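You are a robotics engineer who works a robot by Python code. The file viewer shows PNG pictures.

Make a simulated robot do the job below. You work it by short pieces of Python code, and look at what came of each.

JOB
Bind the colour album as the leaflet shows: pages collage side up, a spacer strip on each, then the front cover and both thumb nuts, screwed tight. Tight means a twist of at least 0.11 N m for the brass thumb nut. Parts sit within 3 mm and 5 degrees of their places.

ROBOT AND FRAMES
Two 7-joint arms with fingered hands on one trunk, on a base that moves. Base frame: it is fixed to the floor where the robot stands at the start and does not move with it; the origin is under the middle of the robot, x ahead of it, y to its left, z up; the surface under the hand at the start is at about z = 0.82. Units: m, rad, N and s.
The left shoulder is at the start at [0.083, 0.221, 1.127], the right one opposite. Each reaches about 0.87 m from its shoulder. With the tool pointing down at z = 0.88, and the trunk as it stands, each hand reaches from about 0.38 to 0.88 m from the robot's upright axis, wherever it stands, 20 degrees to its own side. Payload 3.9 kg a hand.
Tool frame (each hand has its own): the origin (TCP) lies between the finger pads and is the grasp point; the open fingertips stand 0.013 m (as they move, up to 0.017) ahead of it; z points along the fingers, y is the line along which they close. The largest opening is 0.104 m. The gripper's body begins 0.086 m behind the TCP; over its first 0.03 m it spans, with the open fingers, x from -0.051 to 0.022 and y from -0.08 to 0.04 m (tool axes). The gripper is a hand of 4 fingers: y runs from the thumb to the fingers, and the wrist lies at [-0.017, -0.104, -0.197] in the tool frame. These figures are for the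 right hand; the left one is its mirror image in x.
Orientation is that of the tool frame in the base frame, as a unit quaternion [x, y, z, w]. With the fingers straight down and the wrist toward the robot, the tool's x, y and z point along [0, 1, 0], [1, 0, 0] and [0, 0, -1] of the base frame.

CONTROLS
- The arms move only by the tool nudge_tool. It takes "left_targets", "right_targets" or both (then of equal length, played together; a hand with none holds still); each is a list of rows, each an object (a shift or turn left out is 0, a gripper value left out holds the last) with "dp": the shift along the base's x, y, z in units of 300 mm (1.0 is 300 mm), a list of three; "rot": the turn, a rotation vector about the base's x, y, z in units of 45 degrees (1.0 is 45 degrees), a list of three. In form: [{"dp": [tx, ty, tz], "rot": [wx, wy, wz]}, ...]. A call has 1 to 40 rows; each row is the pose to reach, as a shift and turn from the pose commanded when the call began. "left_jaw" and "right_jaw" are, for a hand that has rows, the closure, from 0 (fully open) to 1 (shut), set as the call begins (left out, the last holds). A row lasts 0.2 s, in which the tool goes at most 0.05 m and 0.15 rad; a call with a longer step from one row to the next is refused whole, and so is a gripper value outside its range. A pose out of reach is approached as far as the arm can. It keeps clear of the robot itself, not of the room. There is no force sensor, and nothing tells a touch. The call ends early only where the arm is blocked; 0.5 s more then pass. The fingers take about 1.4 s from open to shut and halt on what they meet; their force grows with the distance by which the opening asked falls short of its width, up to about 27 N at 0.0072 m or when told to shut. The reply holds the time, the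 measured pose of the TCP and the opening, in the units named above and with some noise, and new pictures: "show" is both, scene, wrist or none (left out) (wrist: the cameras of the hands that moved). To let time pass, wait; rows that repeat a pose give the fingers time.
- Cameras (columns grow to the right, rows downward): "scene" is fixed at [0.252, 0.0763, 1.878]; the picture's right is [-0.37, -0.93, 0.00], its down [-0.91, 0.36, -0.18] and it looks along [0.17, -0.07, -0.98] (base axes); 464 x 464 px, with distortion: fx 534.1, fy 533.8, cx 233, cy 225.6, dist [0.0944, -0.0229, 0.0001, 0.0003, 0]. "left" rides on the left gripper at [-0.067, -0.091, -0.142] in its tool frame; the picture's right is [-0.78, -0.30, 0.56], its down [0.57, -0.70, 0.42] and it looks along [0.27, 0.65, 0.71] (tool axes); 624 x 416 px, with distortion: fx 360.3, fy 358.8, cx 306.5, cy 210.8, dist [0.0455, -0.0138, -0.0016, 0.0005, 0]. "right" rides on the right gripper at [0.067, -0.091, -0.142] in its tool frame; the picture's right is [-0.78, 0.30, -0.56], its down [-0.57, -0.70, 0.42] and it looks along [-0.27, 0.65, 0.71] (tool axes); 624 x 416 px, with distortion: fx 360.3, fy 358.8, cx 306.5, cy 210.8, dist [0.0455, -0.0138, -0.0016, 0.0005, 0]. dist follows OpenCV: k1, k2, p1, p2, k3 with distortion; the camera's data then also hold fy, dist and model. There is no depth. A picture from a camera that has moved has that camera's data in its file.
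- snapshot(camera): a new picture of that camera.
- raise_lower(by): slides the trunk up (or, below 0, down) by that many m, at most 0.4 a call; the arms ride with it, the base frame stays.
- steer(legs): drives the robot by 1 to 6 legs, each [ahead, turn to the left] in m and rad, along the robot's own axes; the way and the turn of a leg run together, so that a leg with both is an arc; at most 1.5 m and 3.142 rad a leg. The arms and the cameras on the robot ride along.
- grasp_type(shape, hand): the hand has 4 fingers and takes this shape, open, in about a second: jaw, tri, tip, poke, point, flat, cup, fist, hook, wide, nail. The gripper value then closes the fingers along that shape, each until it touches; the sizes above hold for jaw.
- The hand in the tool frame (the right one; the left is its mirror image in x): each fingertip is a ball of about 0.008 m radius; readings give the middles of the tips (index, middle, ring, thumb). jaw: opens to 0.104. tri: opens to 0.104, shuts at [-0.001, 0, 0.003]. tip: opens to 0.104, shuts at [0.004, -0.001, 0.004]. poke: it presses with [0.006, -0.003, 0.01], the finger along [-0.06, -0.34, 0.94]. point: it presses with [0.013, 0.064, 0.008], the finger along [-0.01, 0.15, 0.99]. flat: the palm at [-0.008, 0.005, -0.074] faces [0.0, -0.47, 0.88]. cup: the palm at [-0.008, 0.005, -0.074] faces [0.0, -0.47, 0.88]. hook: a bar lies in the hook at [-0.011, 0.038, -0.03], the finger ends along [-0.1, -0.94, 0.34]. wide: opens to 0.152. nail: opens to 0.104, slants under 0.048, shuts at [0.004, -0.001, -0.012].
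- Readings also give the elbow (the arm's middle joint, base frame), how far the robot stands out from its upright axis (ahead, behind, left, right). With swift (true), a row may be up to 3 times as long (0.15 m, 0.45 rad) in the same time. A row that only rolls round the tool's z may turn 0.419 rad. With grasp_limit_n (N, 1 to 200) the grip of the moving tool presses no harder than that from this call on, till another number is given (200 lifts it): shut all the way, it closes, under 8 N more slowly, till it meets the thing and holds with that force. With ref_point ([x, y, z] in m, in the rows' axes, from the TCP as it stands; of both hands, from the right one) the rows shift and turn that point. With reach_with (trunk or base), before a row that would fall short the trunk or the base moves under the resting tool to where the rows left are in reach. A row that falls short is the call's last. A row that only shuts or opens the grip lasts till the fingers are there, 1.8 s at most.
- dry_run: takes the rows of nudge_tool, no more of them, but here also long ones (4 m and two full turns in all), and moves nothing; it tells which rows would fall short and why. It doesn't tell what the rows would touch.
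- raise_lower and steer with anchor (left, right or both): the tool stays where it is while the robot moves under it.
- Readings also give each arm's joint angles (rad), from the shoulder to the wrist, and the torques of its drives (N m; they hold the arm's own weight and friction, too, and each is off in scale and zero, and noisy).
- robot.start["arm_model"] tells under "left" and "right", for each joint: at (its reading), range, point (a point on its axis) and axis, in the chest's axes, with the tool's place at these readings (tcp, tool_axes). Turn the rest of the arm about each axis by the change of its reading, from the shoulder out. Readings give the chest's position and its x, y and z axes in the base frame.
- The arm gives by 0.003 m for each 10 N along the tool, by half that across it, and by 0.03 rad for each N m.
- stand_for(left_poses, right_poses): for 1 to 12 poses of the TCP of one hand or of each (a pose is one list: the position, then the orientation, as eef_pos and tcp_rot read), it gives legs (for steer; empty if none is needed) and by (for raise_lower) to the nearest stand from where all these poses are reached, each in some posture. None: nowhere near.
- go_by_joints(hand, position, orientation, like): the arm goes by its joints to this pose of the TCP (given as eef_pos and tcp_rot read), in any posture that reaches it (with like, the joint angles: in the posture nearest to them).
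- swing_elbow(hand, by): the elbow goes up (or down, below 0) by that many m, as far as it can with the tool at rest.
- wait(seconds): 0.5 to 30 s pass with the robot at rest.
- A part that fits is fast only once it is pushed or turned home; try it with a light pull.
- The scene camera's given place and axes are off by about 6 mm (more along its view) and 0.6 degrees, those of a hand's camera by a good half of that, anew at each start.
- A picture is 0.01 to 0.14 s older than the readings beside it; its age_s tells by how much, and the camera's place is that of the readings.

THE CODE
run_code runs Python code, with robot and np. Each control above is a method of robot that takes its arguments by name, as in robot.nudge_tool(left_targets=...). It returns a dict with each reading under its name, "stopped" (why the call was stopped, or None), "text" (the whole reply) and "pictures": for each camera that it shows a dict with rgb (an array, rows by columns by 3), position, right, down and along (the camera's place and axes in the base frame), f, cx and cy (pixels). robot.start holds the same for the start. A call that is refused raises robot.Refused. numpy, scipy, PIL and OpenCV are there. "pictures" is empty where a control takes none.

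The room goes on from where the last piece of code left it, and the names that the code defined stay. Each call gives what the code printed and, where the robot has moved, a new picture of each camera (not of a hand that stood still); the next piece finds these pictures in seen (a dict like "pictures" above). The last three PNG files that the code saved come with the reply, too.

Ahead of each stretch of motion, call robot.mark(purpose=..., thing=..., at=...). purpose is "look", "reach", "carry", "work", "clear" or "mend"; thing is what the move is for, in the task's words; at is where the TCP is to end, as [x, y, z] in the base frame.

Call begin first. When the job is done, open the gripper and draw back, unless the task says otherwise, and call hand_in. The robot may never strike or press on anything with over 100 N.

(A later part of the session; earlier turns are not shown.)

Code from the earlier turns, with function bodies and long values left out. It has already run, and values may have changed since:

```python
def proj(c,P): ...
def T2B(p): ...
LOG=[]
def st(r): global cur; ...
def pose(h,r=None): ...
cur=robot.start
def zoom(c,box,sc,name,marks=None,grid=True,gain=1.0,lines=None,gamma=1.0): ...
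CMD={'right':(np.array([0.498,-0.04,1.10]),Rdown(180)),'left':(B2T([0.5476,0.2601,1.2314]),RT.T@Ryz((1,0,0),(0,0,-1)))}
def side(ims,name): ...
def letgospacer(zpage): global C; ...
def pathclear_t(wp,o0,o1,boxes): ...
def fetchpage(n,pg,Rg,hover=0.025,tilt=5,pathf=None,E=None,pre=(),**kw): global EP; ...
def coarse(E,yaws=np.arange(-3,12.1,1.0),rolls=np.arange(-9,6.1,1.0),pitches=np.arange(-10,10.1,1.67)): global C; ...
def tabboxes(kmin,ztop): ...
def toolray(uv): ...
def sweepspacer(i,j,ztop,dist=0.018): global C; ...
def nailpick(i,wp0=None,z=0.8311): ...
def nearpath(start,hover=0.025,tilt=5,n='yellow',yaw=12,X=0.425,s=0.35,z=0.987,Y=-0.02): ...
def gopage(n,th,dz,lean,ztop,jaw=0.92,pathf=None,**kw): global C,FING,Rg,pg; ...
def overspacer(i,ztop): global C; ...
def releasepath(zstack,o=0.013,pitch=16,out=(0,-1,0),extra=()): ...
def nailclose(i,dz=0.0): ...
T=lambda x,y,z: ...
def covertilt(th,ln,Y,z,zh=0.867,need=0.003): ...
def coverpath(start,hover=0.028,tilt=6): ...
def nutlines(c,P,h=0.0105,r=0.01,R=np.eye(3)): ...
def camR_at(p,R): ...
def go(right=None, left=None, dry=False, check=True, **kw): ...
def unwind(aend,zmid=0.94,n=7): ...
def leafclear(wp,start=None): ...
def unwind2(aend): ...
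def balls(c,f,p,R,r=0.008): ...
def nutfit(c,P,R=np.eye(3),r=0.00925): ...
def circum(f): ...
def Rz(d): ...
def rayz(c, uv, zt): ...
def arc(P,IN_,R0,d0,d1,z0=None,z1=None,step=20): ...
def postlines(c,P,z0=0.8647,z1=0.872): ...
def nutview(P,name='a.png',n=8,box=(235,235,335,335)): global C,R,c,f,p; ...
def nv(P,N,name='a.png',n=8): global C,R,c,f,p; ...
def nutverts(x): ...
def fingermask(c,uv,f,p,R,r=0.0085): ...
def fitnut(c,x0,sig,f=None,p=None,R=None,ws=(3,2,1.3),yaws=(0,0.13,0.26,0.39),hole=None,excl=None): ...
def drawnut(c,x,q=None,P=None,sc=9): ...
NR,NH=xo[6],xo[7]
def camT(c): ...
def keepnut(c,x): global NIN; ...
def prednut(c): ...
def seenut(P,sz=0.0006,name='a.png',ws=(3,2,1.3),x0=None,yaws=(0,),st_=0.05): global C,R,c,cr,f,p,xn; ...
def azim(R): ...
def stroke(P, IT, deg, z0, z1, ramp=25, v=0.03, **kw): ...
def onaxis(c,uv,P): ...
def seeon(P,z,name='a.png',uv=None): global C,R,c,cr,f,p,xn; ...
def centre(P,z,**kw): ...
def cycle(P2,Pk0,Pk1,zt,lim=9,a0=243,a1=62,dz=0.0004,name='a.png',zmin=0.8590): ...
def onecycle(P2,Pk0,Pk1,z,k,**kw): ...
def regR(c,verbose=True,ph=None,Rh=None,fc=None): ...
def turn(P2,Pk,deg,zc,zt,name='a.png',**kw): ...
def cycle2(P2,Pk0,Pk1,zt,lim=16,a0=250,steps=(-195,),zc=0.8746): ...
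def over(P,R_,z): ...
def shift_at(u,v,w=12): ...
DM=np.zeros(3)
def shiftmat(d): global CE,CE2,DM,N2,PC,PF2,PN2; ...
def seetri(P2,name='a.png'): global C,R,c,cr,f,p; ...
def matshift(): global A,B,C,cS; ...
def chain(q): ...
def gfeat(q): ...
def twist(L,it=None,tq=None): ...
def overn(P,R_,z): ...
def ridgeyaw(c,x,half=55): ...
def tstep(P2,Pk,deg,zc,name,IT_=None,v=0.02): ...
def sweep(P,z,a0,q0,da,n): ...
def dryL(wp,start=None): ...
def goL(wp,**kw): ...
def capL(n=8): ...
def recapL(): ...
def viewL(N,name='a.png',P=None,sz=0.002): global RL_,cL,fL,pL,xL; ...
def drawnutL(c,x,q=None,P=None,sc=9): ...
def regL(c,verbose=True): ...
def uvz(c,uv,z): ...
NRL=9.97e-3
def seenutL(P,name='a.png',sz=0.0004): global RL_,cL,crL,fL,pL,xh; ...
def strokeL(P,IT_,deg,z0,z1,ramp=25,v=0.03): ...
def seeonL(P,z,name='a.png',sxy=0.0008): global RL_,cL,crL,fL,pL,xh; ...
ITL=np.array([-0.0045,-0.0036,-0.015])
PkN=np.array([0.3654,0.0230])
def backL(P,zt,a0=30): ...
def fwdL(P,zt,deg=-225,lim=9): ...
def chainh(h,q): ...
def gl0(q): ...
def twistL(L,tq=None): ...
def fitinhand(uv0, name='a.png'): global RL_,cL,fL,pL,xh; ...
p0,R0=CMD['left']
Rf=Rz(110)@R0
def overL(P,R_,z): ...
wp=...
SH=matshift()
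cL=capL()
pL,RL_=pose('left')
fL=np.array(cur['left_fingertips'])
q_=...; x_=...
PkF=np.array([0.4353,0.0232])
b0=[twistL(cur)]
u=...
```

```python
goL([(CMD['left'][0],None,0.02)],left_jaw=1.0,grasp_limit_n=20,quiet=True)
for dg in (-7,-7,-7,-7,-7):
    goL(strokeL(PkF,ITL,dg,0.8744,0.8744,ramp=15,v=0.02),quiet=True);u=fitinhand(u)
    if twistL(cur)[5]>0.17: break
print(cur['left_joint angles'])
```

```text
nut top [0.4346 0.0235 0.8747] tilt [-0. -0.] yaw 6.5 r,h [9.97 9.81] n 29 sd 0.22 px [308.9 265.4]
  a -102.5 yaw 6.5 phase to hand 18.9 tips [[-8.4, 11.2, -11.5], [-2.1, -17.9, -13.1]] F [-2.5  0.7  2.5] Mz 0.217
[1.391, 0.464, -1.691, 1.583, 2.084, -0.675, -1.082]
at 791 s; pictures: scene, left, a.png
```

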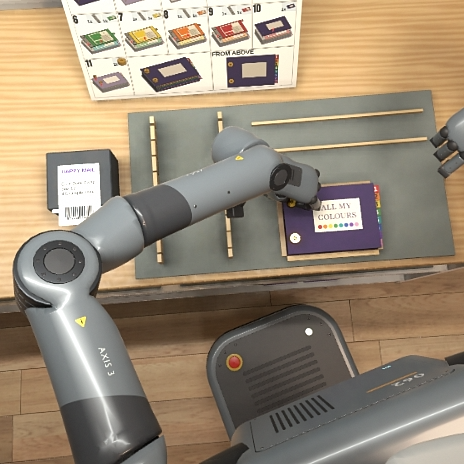

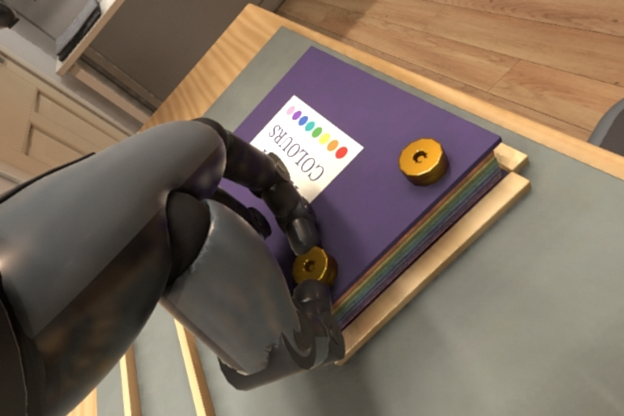

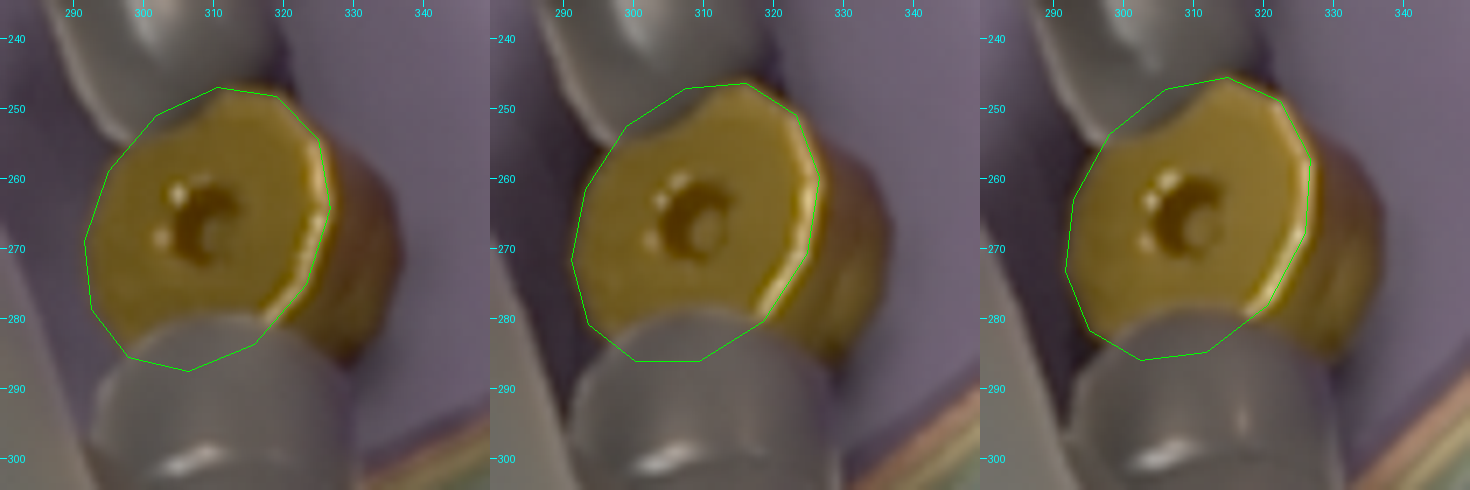

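```python
import inspect
print(CMD['left'])
vals=[]
for i in range(3):
    st(robot.wait(seconds=0.5))
    w=twistL(cur); vals.append(w[5]); print(np.round(w,3))
print(np.mean(vals))
```

```text
(array([0.4388, 0.0184, 0.8595]), array([[ 0.9744, -0.2249, -0.0047],
       [-0.225 , -0.9742, -0.0204],
       [ 0.    ,  0.0209, -0.9998]]))
[-2.741  0.926  2.304 -0.021 -0.     0.156]
[-2.513  0.936  2.78  -0.024 -0.     0.149]
[-2.553  0.934  2.172 -0.03   0.     0.193]
0.16611728564410058
at 792 s; pictures: scene
```

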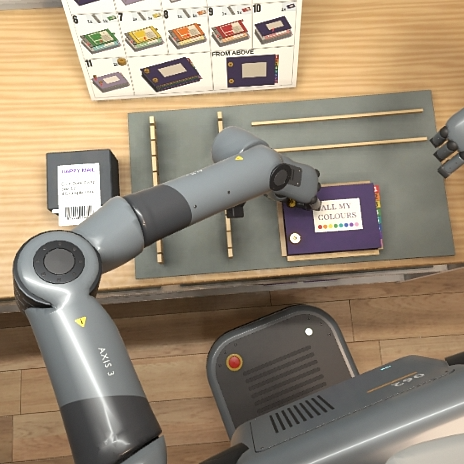

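```python
print(list(LOG[-1].keys()))
for L in LOG[-45:]:
    try:
        w=twistL(L)
        from scipy.spatial.transform import Rotation as _R
        Rm=_R.from_quat(L['left_tcp_rot']).as_matrix() if 'left_tcp_rot' in L else None
        print(round(L.get('time',0),1), np.round(L['left_eef_pos'],4), round(np.degrees(L['left_joint angles'][6]),1), [round(float(L[k]),4) for k in L if k.startswith('left') and 'open' in k], np.round(w,3))
    except Exception as e:
        print('err',e); break
```

```text
['stopped', 't', 'left_eef_pos', 'left_tcp_rot', 'left_opening', 'left_shape', 'left_fingertips', 'left_joint angles', 'left_joint torques', 'left_elbow', 'right_eef_pos', 'right_tcp_rot', 'right_opening', 'right_shape', 'right_fingertips', 'right_joint angles', 'right_joint torques', 'right_elbow', 'trunk travel left (down, up)', 'robot x, y, heading', 'stands out', 'chest position', 'chest axes']
0 [ 0.3517 -0.0901  0.8646] -104.2 [0.0096] [-3.099 -1.565  5.674  0.021 -0.001 -0.013]
0 [ 0.3582 -0.0803  0.8647] 95.2 [0.0329] [-0.084  0.008  0.077 -0.026  0.001  0.008]
0 [ 0.3582 -0.0804  0.8647] 95.1 [0.0128] [-0.493 -0.625  2.735  0.003 -0.    -0.023]
0 [ 0.3504 -0.0868  0.8632] -126.3 [0.0128] [-0.399 -0.475  2.202  0.011  0.    -0.013]
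0 [ 0.3592 -0.0797  0.8629] 98.8 [0.0323] [-0.102  0.811 -0.258  0.048  0.     0.036]
0 [ 0.3614 -0.0805  0.8614] 98.7 [0.0154] [ 0.007 -0.872 -0.584  0.009  0.001 -0.023]
0 [ 0.3494 -0.0867  0.8609] -126.4 [0.0138] [-0.979 -0.896 -1.988  0.012 -0.001  0.012]
0 [ 0.36   -0.0787  0.8619] 99.9 [0.0329] [ 0.056 -0.586 -0.71  -0.009 -0.001  0.018]
0 [ 0.3592 -0.0792  0.8625] 99.9 [0.0115] [-0.37  -1.073  2.15   0.026  0.    -0.022]
0 [ 0.35   -0.0874  0.8609] -126.5 [0.0107] [-0.378 -1.357  2.452  0.012 -0.001  0.028]
0 [ 0.3594 -0.0803  0.8627] 99.8 [0.0337] [-0.454 -0.475  0.192 -0.005  0.     0.008]
0 [ 0.3593 -0.0807  0.8631] 99.7 [0.0115] [-0.021  1.11   0.984 -0.    -0.     0.024]
0 [ 0.3502 -0.0867  0.8617] -126.9 [0.011] [-0.608 -0.304  2.684  0.013 -0.001  0.034]
0 [ 0.3591 -0.0803  0.8612] 94.9 [0.0332] [-0.339 -0.34  -0.063 -0.045 -0.001 -0.044]
0 [ 0.359  -0.0808  0.8608] 94.9 [0.0118] [-0.011  0.28   1.18   0.017 -0.    -0.023]
0 [ 0.35   -0.0869  0.8619] -125.7 [0.0111] [-0.7   -0.073 -1.061 -0.016  0.003 -0.   ]
0 [ 0.3582 -0.0803  0.8606] 97.7 [0.0331] [ 0.411 -1.008 -1.224 -0.035  0.     0.042]
0 [ 0.358  -0.0806  0.8601] 97.7 [0.0123] [1.884 0.534 1.123 0.001 0.    0.011]
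0 [ 0.3623 -0.0881  0.8596] 42.5 [0.012] [ 2.378  0.252 -0.921 -0.012  0.001 -0.019]
0 [ 0.3591 -0.0906  0.861 ] -15.9 [0.012] [ 0.91  -0.315 -0.123  0.027 -0.001  0.027]
0 [ 0.3586 -0.0918  0.8594] -50.4 [0.0121] [-2.592  0.122 -0.738 -0.022 -0.002  0.15 ]
0 [ 0.3566 -0.0917  0.8606] -69.1 [0.0125] [-0.174  0.559 -2.349 -0.036 -0.001  0.168]
0 [ 0.3555 -0.0901  0.8619] -83.1 [0.0124] [-0.091 -0.076 -0.761 -0.02  -0.     0.03 ]
0 [ 0.3554 -0.0901  0.8619] -83.0 [0.0122] [ 0.13  -0.237 -1.886 -0.004  0.001  0.054]
0 [ 0.3535 -0.0921  0.8607] -90.9 [0.0113] [-1.012 -2.02  -2.782 -0.015  0.001  0.072]
0 [ 0.3525 -0.0921  0.8611] -95.8 [0.0112] [-3.993 -0.977 -0.394 -0.018  0.001  0.136]
0 [ 0.3521 -0.0922  0.8613] -100.7 [0.0112] [-3.034 -2.458 -1.142  0.015 -0.001  0.197]
0 [ 0.3521 -0.0922  0.8613] -100.7 [0.0112] [-3.093 -2.677 -1.625  0.022 -0.001  0.178]
0 [ 0.3521 -0.0922  0.8613] -100.7 [0.0112] [-3.181 -2.672 -1.345  0.021 -0.     0.176]
0 [ 0.3521 -0.0922  0.8613] -100.7 [0.0112] [-3.157 -2.576 -1.045  0.02  -0.     0.208]
0 [ 0.3521 -0.0922  0.8613] -100.7 [0.0112] [-3.209 -2.747 -1.103  0.014 -0.     0.179]
0 [ 0.3515 -0.0926  0.8608] -104.9 [0.0106] [-5.476 -2.276  1.246  0.014 -0.001  0.214]
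0 [ 0.35   -0.0923  0.8602] -108.9 [0.01] [-6.535 -4.71   1.129  0.031 -0.001  0.165]
0 [ 0.4305 -0.109   0.8749] -11.4 [0.0327] [ 0.544 -0.995  0.076 -0.007  0.003 -0.092]
0 [ 0.4282 -0.1087  0.8597] -15.3 [0.0327] [-0.788 -1.503 -2.111  0.001  0.003 -0.028]
0 [ 0.4281 -0.1087  0.8598] -15.3 [0.0327] [-0.115 -0.629  0.41  -0.01   0.003 -0.078]
0 [ 0.428  -0.1086  0.86  ] -15.3 [0.0124] [-0.558 -0.425  0.633 -0.008  0.002  0.033]
0 [ 0.4288 -0.1099  0.8604] -24.0 [0.0123] [-2.657  2.903  3.429  0.005  0.     0.062]
0 [ 0.4271 -0.1103  0.8609] -35.1 [0.0124] [-2.607 -2.311 -0.234 -0.016  0.001 -0.013]
0 [ 0.4258 -0.1108  0.8598] -53.6 [0.0122] [-2.568  0.328 -0.729 -0.029 -0.002  0.094]
0 [ 0.4257 -0.1108  0.8598] -53.5 [0.0119] [-2.934  0.414 -1.072 -0.031  0.     0.143]
0 [ 0.4253 -0.1112  0.8599] -62.0 [0.0118] [-2.466  0.719  2.466 -0.038 -0.001  0.217]
0 [ 0.4253 -0.1112  0.8599] -62.0 [0.0118] [-2.741  0.926  2.304 -0.021 -0.     0.156]
0 [ 0.4253 -0.1111  0.8599] -62.0 [0.0119] [-2.513  0.936  2.78  -0.024 -0.     0.149]
0 [ 0.4251 -0.1117  0.8599] -61.9 [0.0119] [-2.553  0.934  2.172 -0.03   0.     0.193]
at 792 s; pictures: none, as the robot has not moved
```

```python
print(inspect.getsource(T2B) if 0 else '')
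p0,R0=CMD['left']
end=np.array([0.42,0.20,0.99])
try:
    atB=T2B(end)
except Exception as e:
    print(e); atB=end
print(atB)
robot.mark(purpose='clear',thing='thumb nut',at=[float(x) for x in np.array(atB).ravel()[:3]])
r=goL([(p0+[0,0,0.001],None,0.0005),(p0+[0,0,0.03],None,0.015),(end,None,0.04)],left_jaw=0.69)
print(r['text'][:900])
```

```text
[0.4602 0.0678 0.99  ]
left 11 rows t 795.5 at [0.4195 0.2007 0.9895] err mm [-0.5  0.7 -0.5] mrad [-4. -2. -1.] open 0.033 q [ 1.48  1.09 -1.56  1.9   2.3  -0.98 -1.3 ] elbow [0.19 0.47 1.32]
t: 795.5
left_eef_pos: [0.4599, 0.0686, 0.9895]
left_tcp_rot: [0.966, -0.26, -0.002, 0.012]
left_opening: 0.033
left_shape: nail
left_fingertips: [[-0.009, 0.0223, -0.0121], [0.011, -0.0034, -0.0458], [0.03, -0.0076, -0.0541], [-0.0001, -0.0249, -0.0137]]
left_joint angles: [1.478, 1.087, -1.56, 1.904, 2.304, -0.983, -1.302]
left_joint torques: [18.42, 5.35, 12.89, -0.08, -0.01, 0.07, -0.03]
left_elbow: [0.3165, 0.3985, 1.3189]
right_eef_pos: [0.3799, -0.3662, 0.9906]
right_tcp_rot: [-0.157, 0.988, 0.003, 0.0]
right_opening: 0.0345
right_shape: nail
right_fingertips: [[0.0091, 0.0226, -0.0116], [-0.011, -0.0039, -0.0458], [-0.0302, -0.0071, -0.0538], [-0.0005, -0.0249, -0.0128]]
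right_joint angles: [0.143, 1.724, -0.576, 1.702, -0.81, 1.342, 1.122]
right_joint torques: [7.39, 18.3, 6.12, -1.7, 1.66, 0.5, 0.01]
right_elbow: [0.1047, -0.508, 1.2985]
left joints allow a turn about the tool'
at 796 s; pictures: scene, left
```

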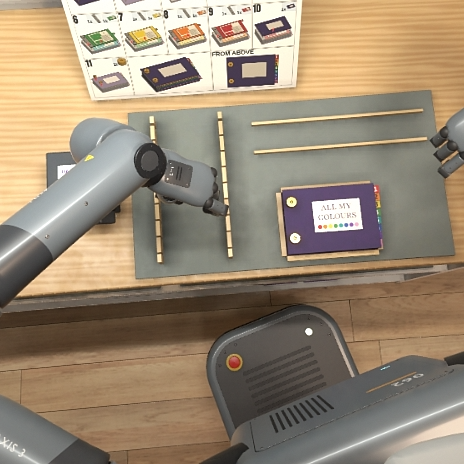

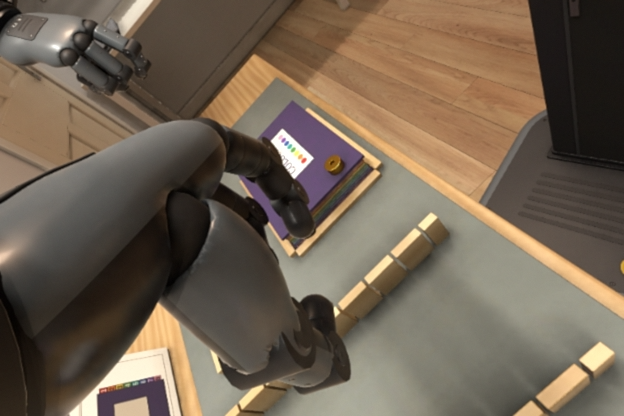

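```python
from PIL import Image
import cv2
acc=[]
for i in range(8):
    s=robot.snapshot(camera='scene'); acc.append(s['pictures']['scene']['rgb'].astype(float))
im=np.mean(acc,0).clip(0,255).astype(np.uint8)
a=cv2.resize(im[165:275,262:402],None,fx=7,fy=7,interpolation=cv2.INTER_CUBIC)
Image.fromarray(a).save('fin_album.png')
b=cv2.resize(im[0:105,60:310],None,fx=5,fy=5,interpolation=cv2.INTER_CUBIC)
Image.fromarray(b).save('fin_leaf.png')
acc=[]
for i in range(6):
    s=robot.snapshot(camera='left'); acc.append(s['pictures']['left']['rgb'].astype(float))
im2=np.mean(acc,0).clip(0,255).astype(np.uint8)
c=cv2.resize(im2[90:270,230:400],None,fx=5,fy=5,interpolation=cv2.INTER_CUBIC)
Image.fromarray(c).save('fin_left.png')
try: print(matshift())
except Exception as e: print(e)
print(np.round(twistL(cur),3))
```

```text
rail far 0.98 [-5.6  1.5]   rail near 0.97 [-5.6  1.7]   rail2 near 0.97 [-5.6  1.6]   jig 0.97 [-5.5  1.5]   label 0.98 [-6.8  3.1]   tabs 0.93 [-5.9  2.2]
shift at far post mm [-5.9128  1.88  ] turn deg -0.0857585998940083
[-0.0059  0.0019 -0.0015]
[-0.605  1.016 -1.456 -0.028 -0.    -0.008]
at 796 s; pictures: fin_album.png, fin_leaf.png, fin_left.png
```

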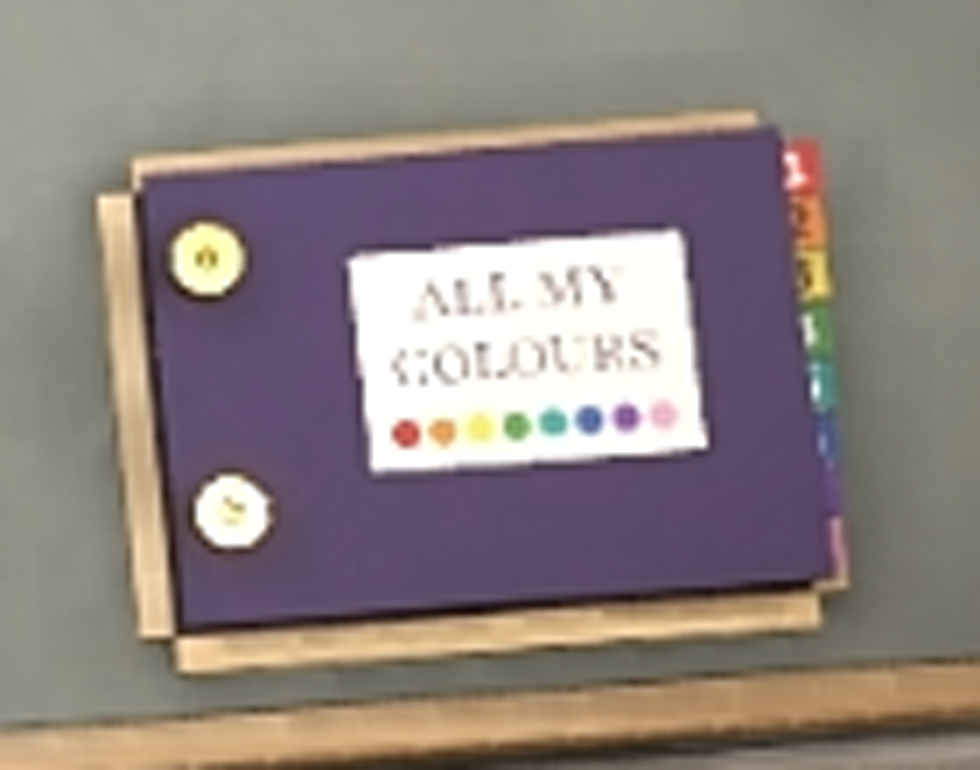

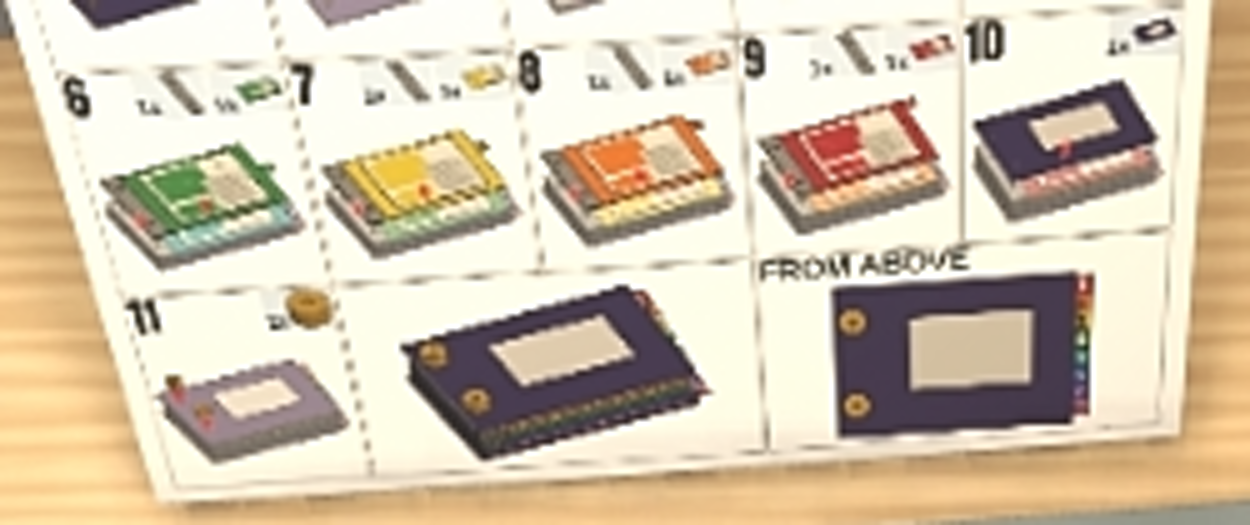

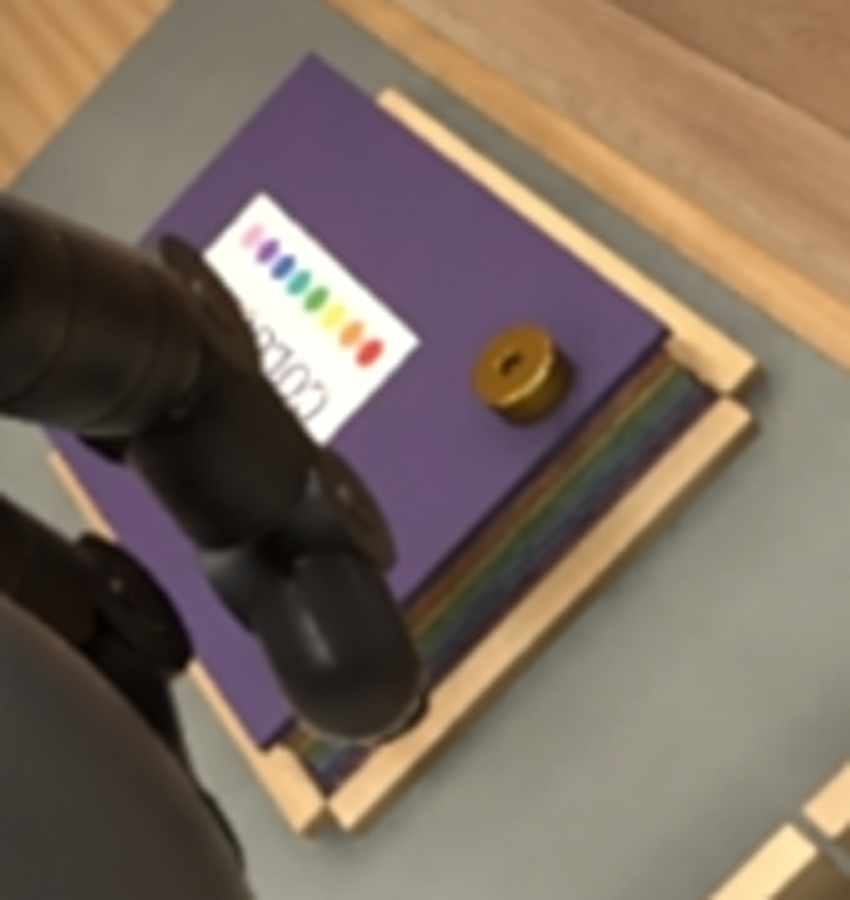

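```python
robot.mark(purpose='clear',thing='colour album',at=[float(x) for x in cur['left_eef_pos']])
r=st(robot.nudge_tool(left_targets=[{"dp":[0,0,0]}],right_targets=[{"dp":[0,0,0]}],left_jaw=0.0,right_jaw=0.0))
print(r['stopped'],r['left_opening'],r['right_opening'],r['left_eef_pos'],r['right_eef_pos'])
```

```text
None 0.1018 0.0974 [0.46, 0.0684, 0.9892] [0.3799, -0.3661, 0.9907]
at 801 s; pictures: scene, right, left
```

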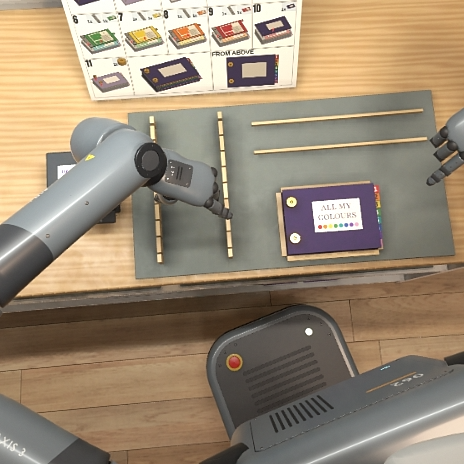

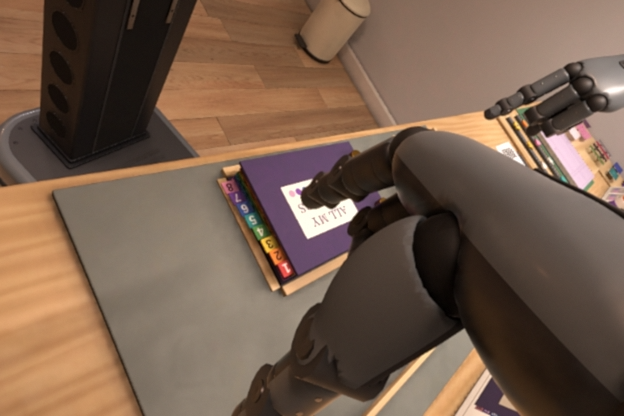

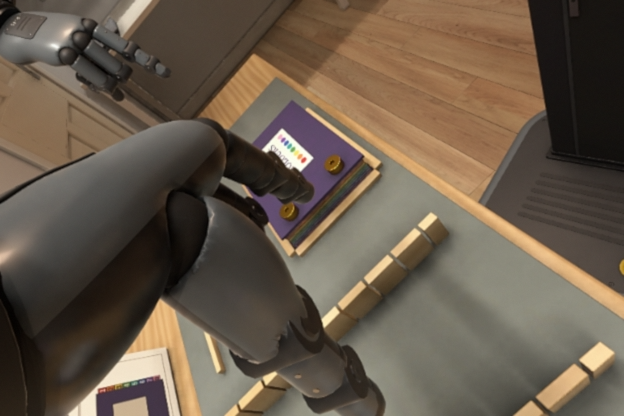

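Request:
hand_in()

```text
Handed in.
```

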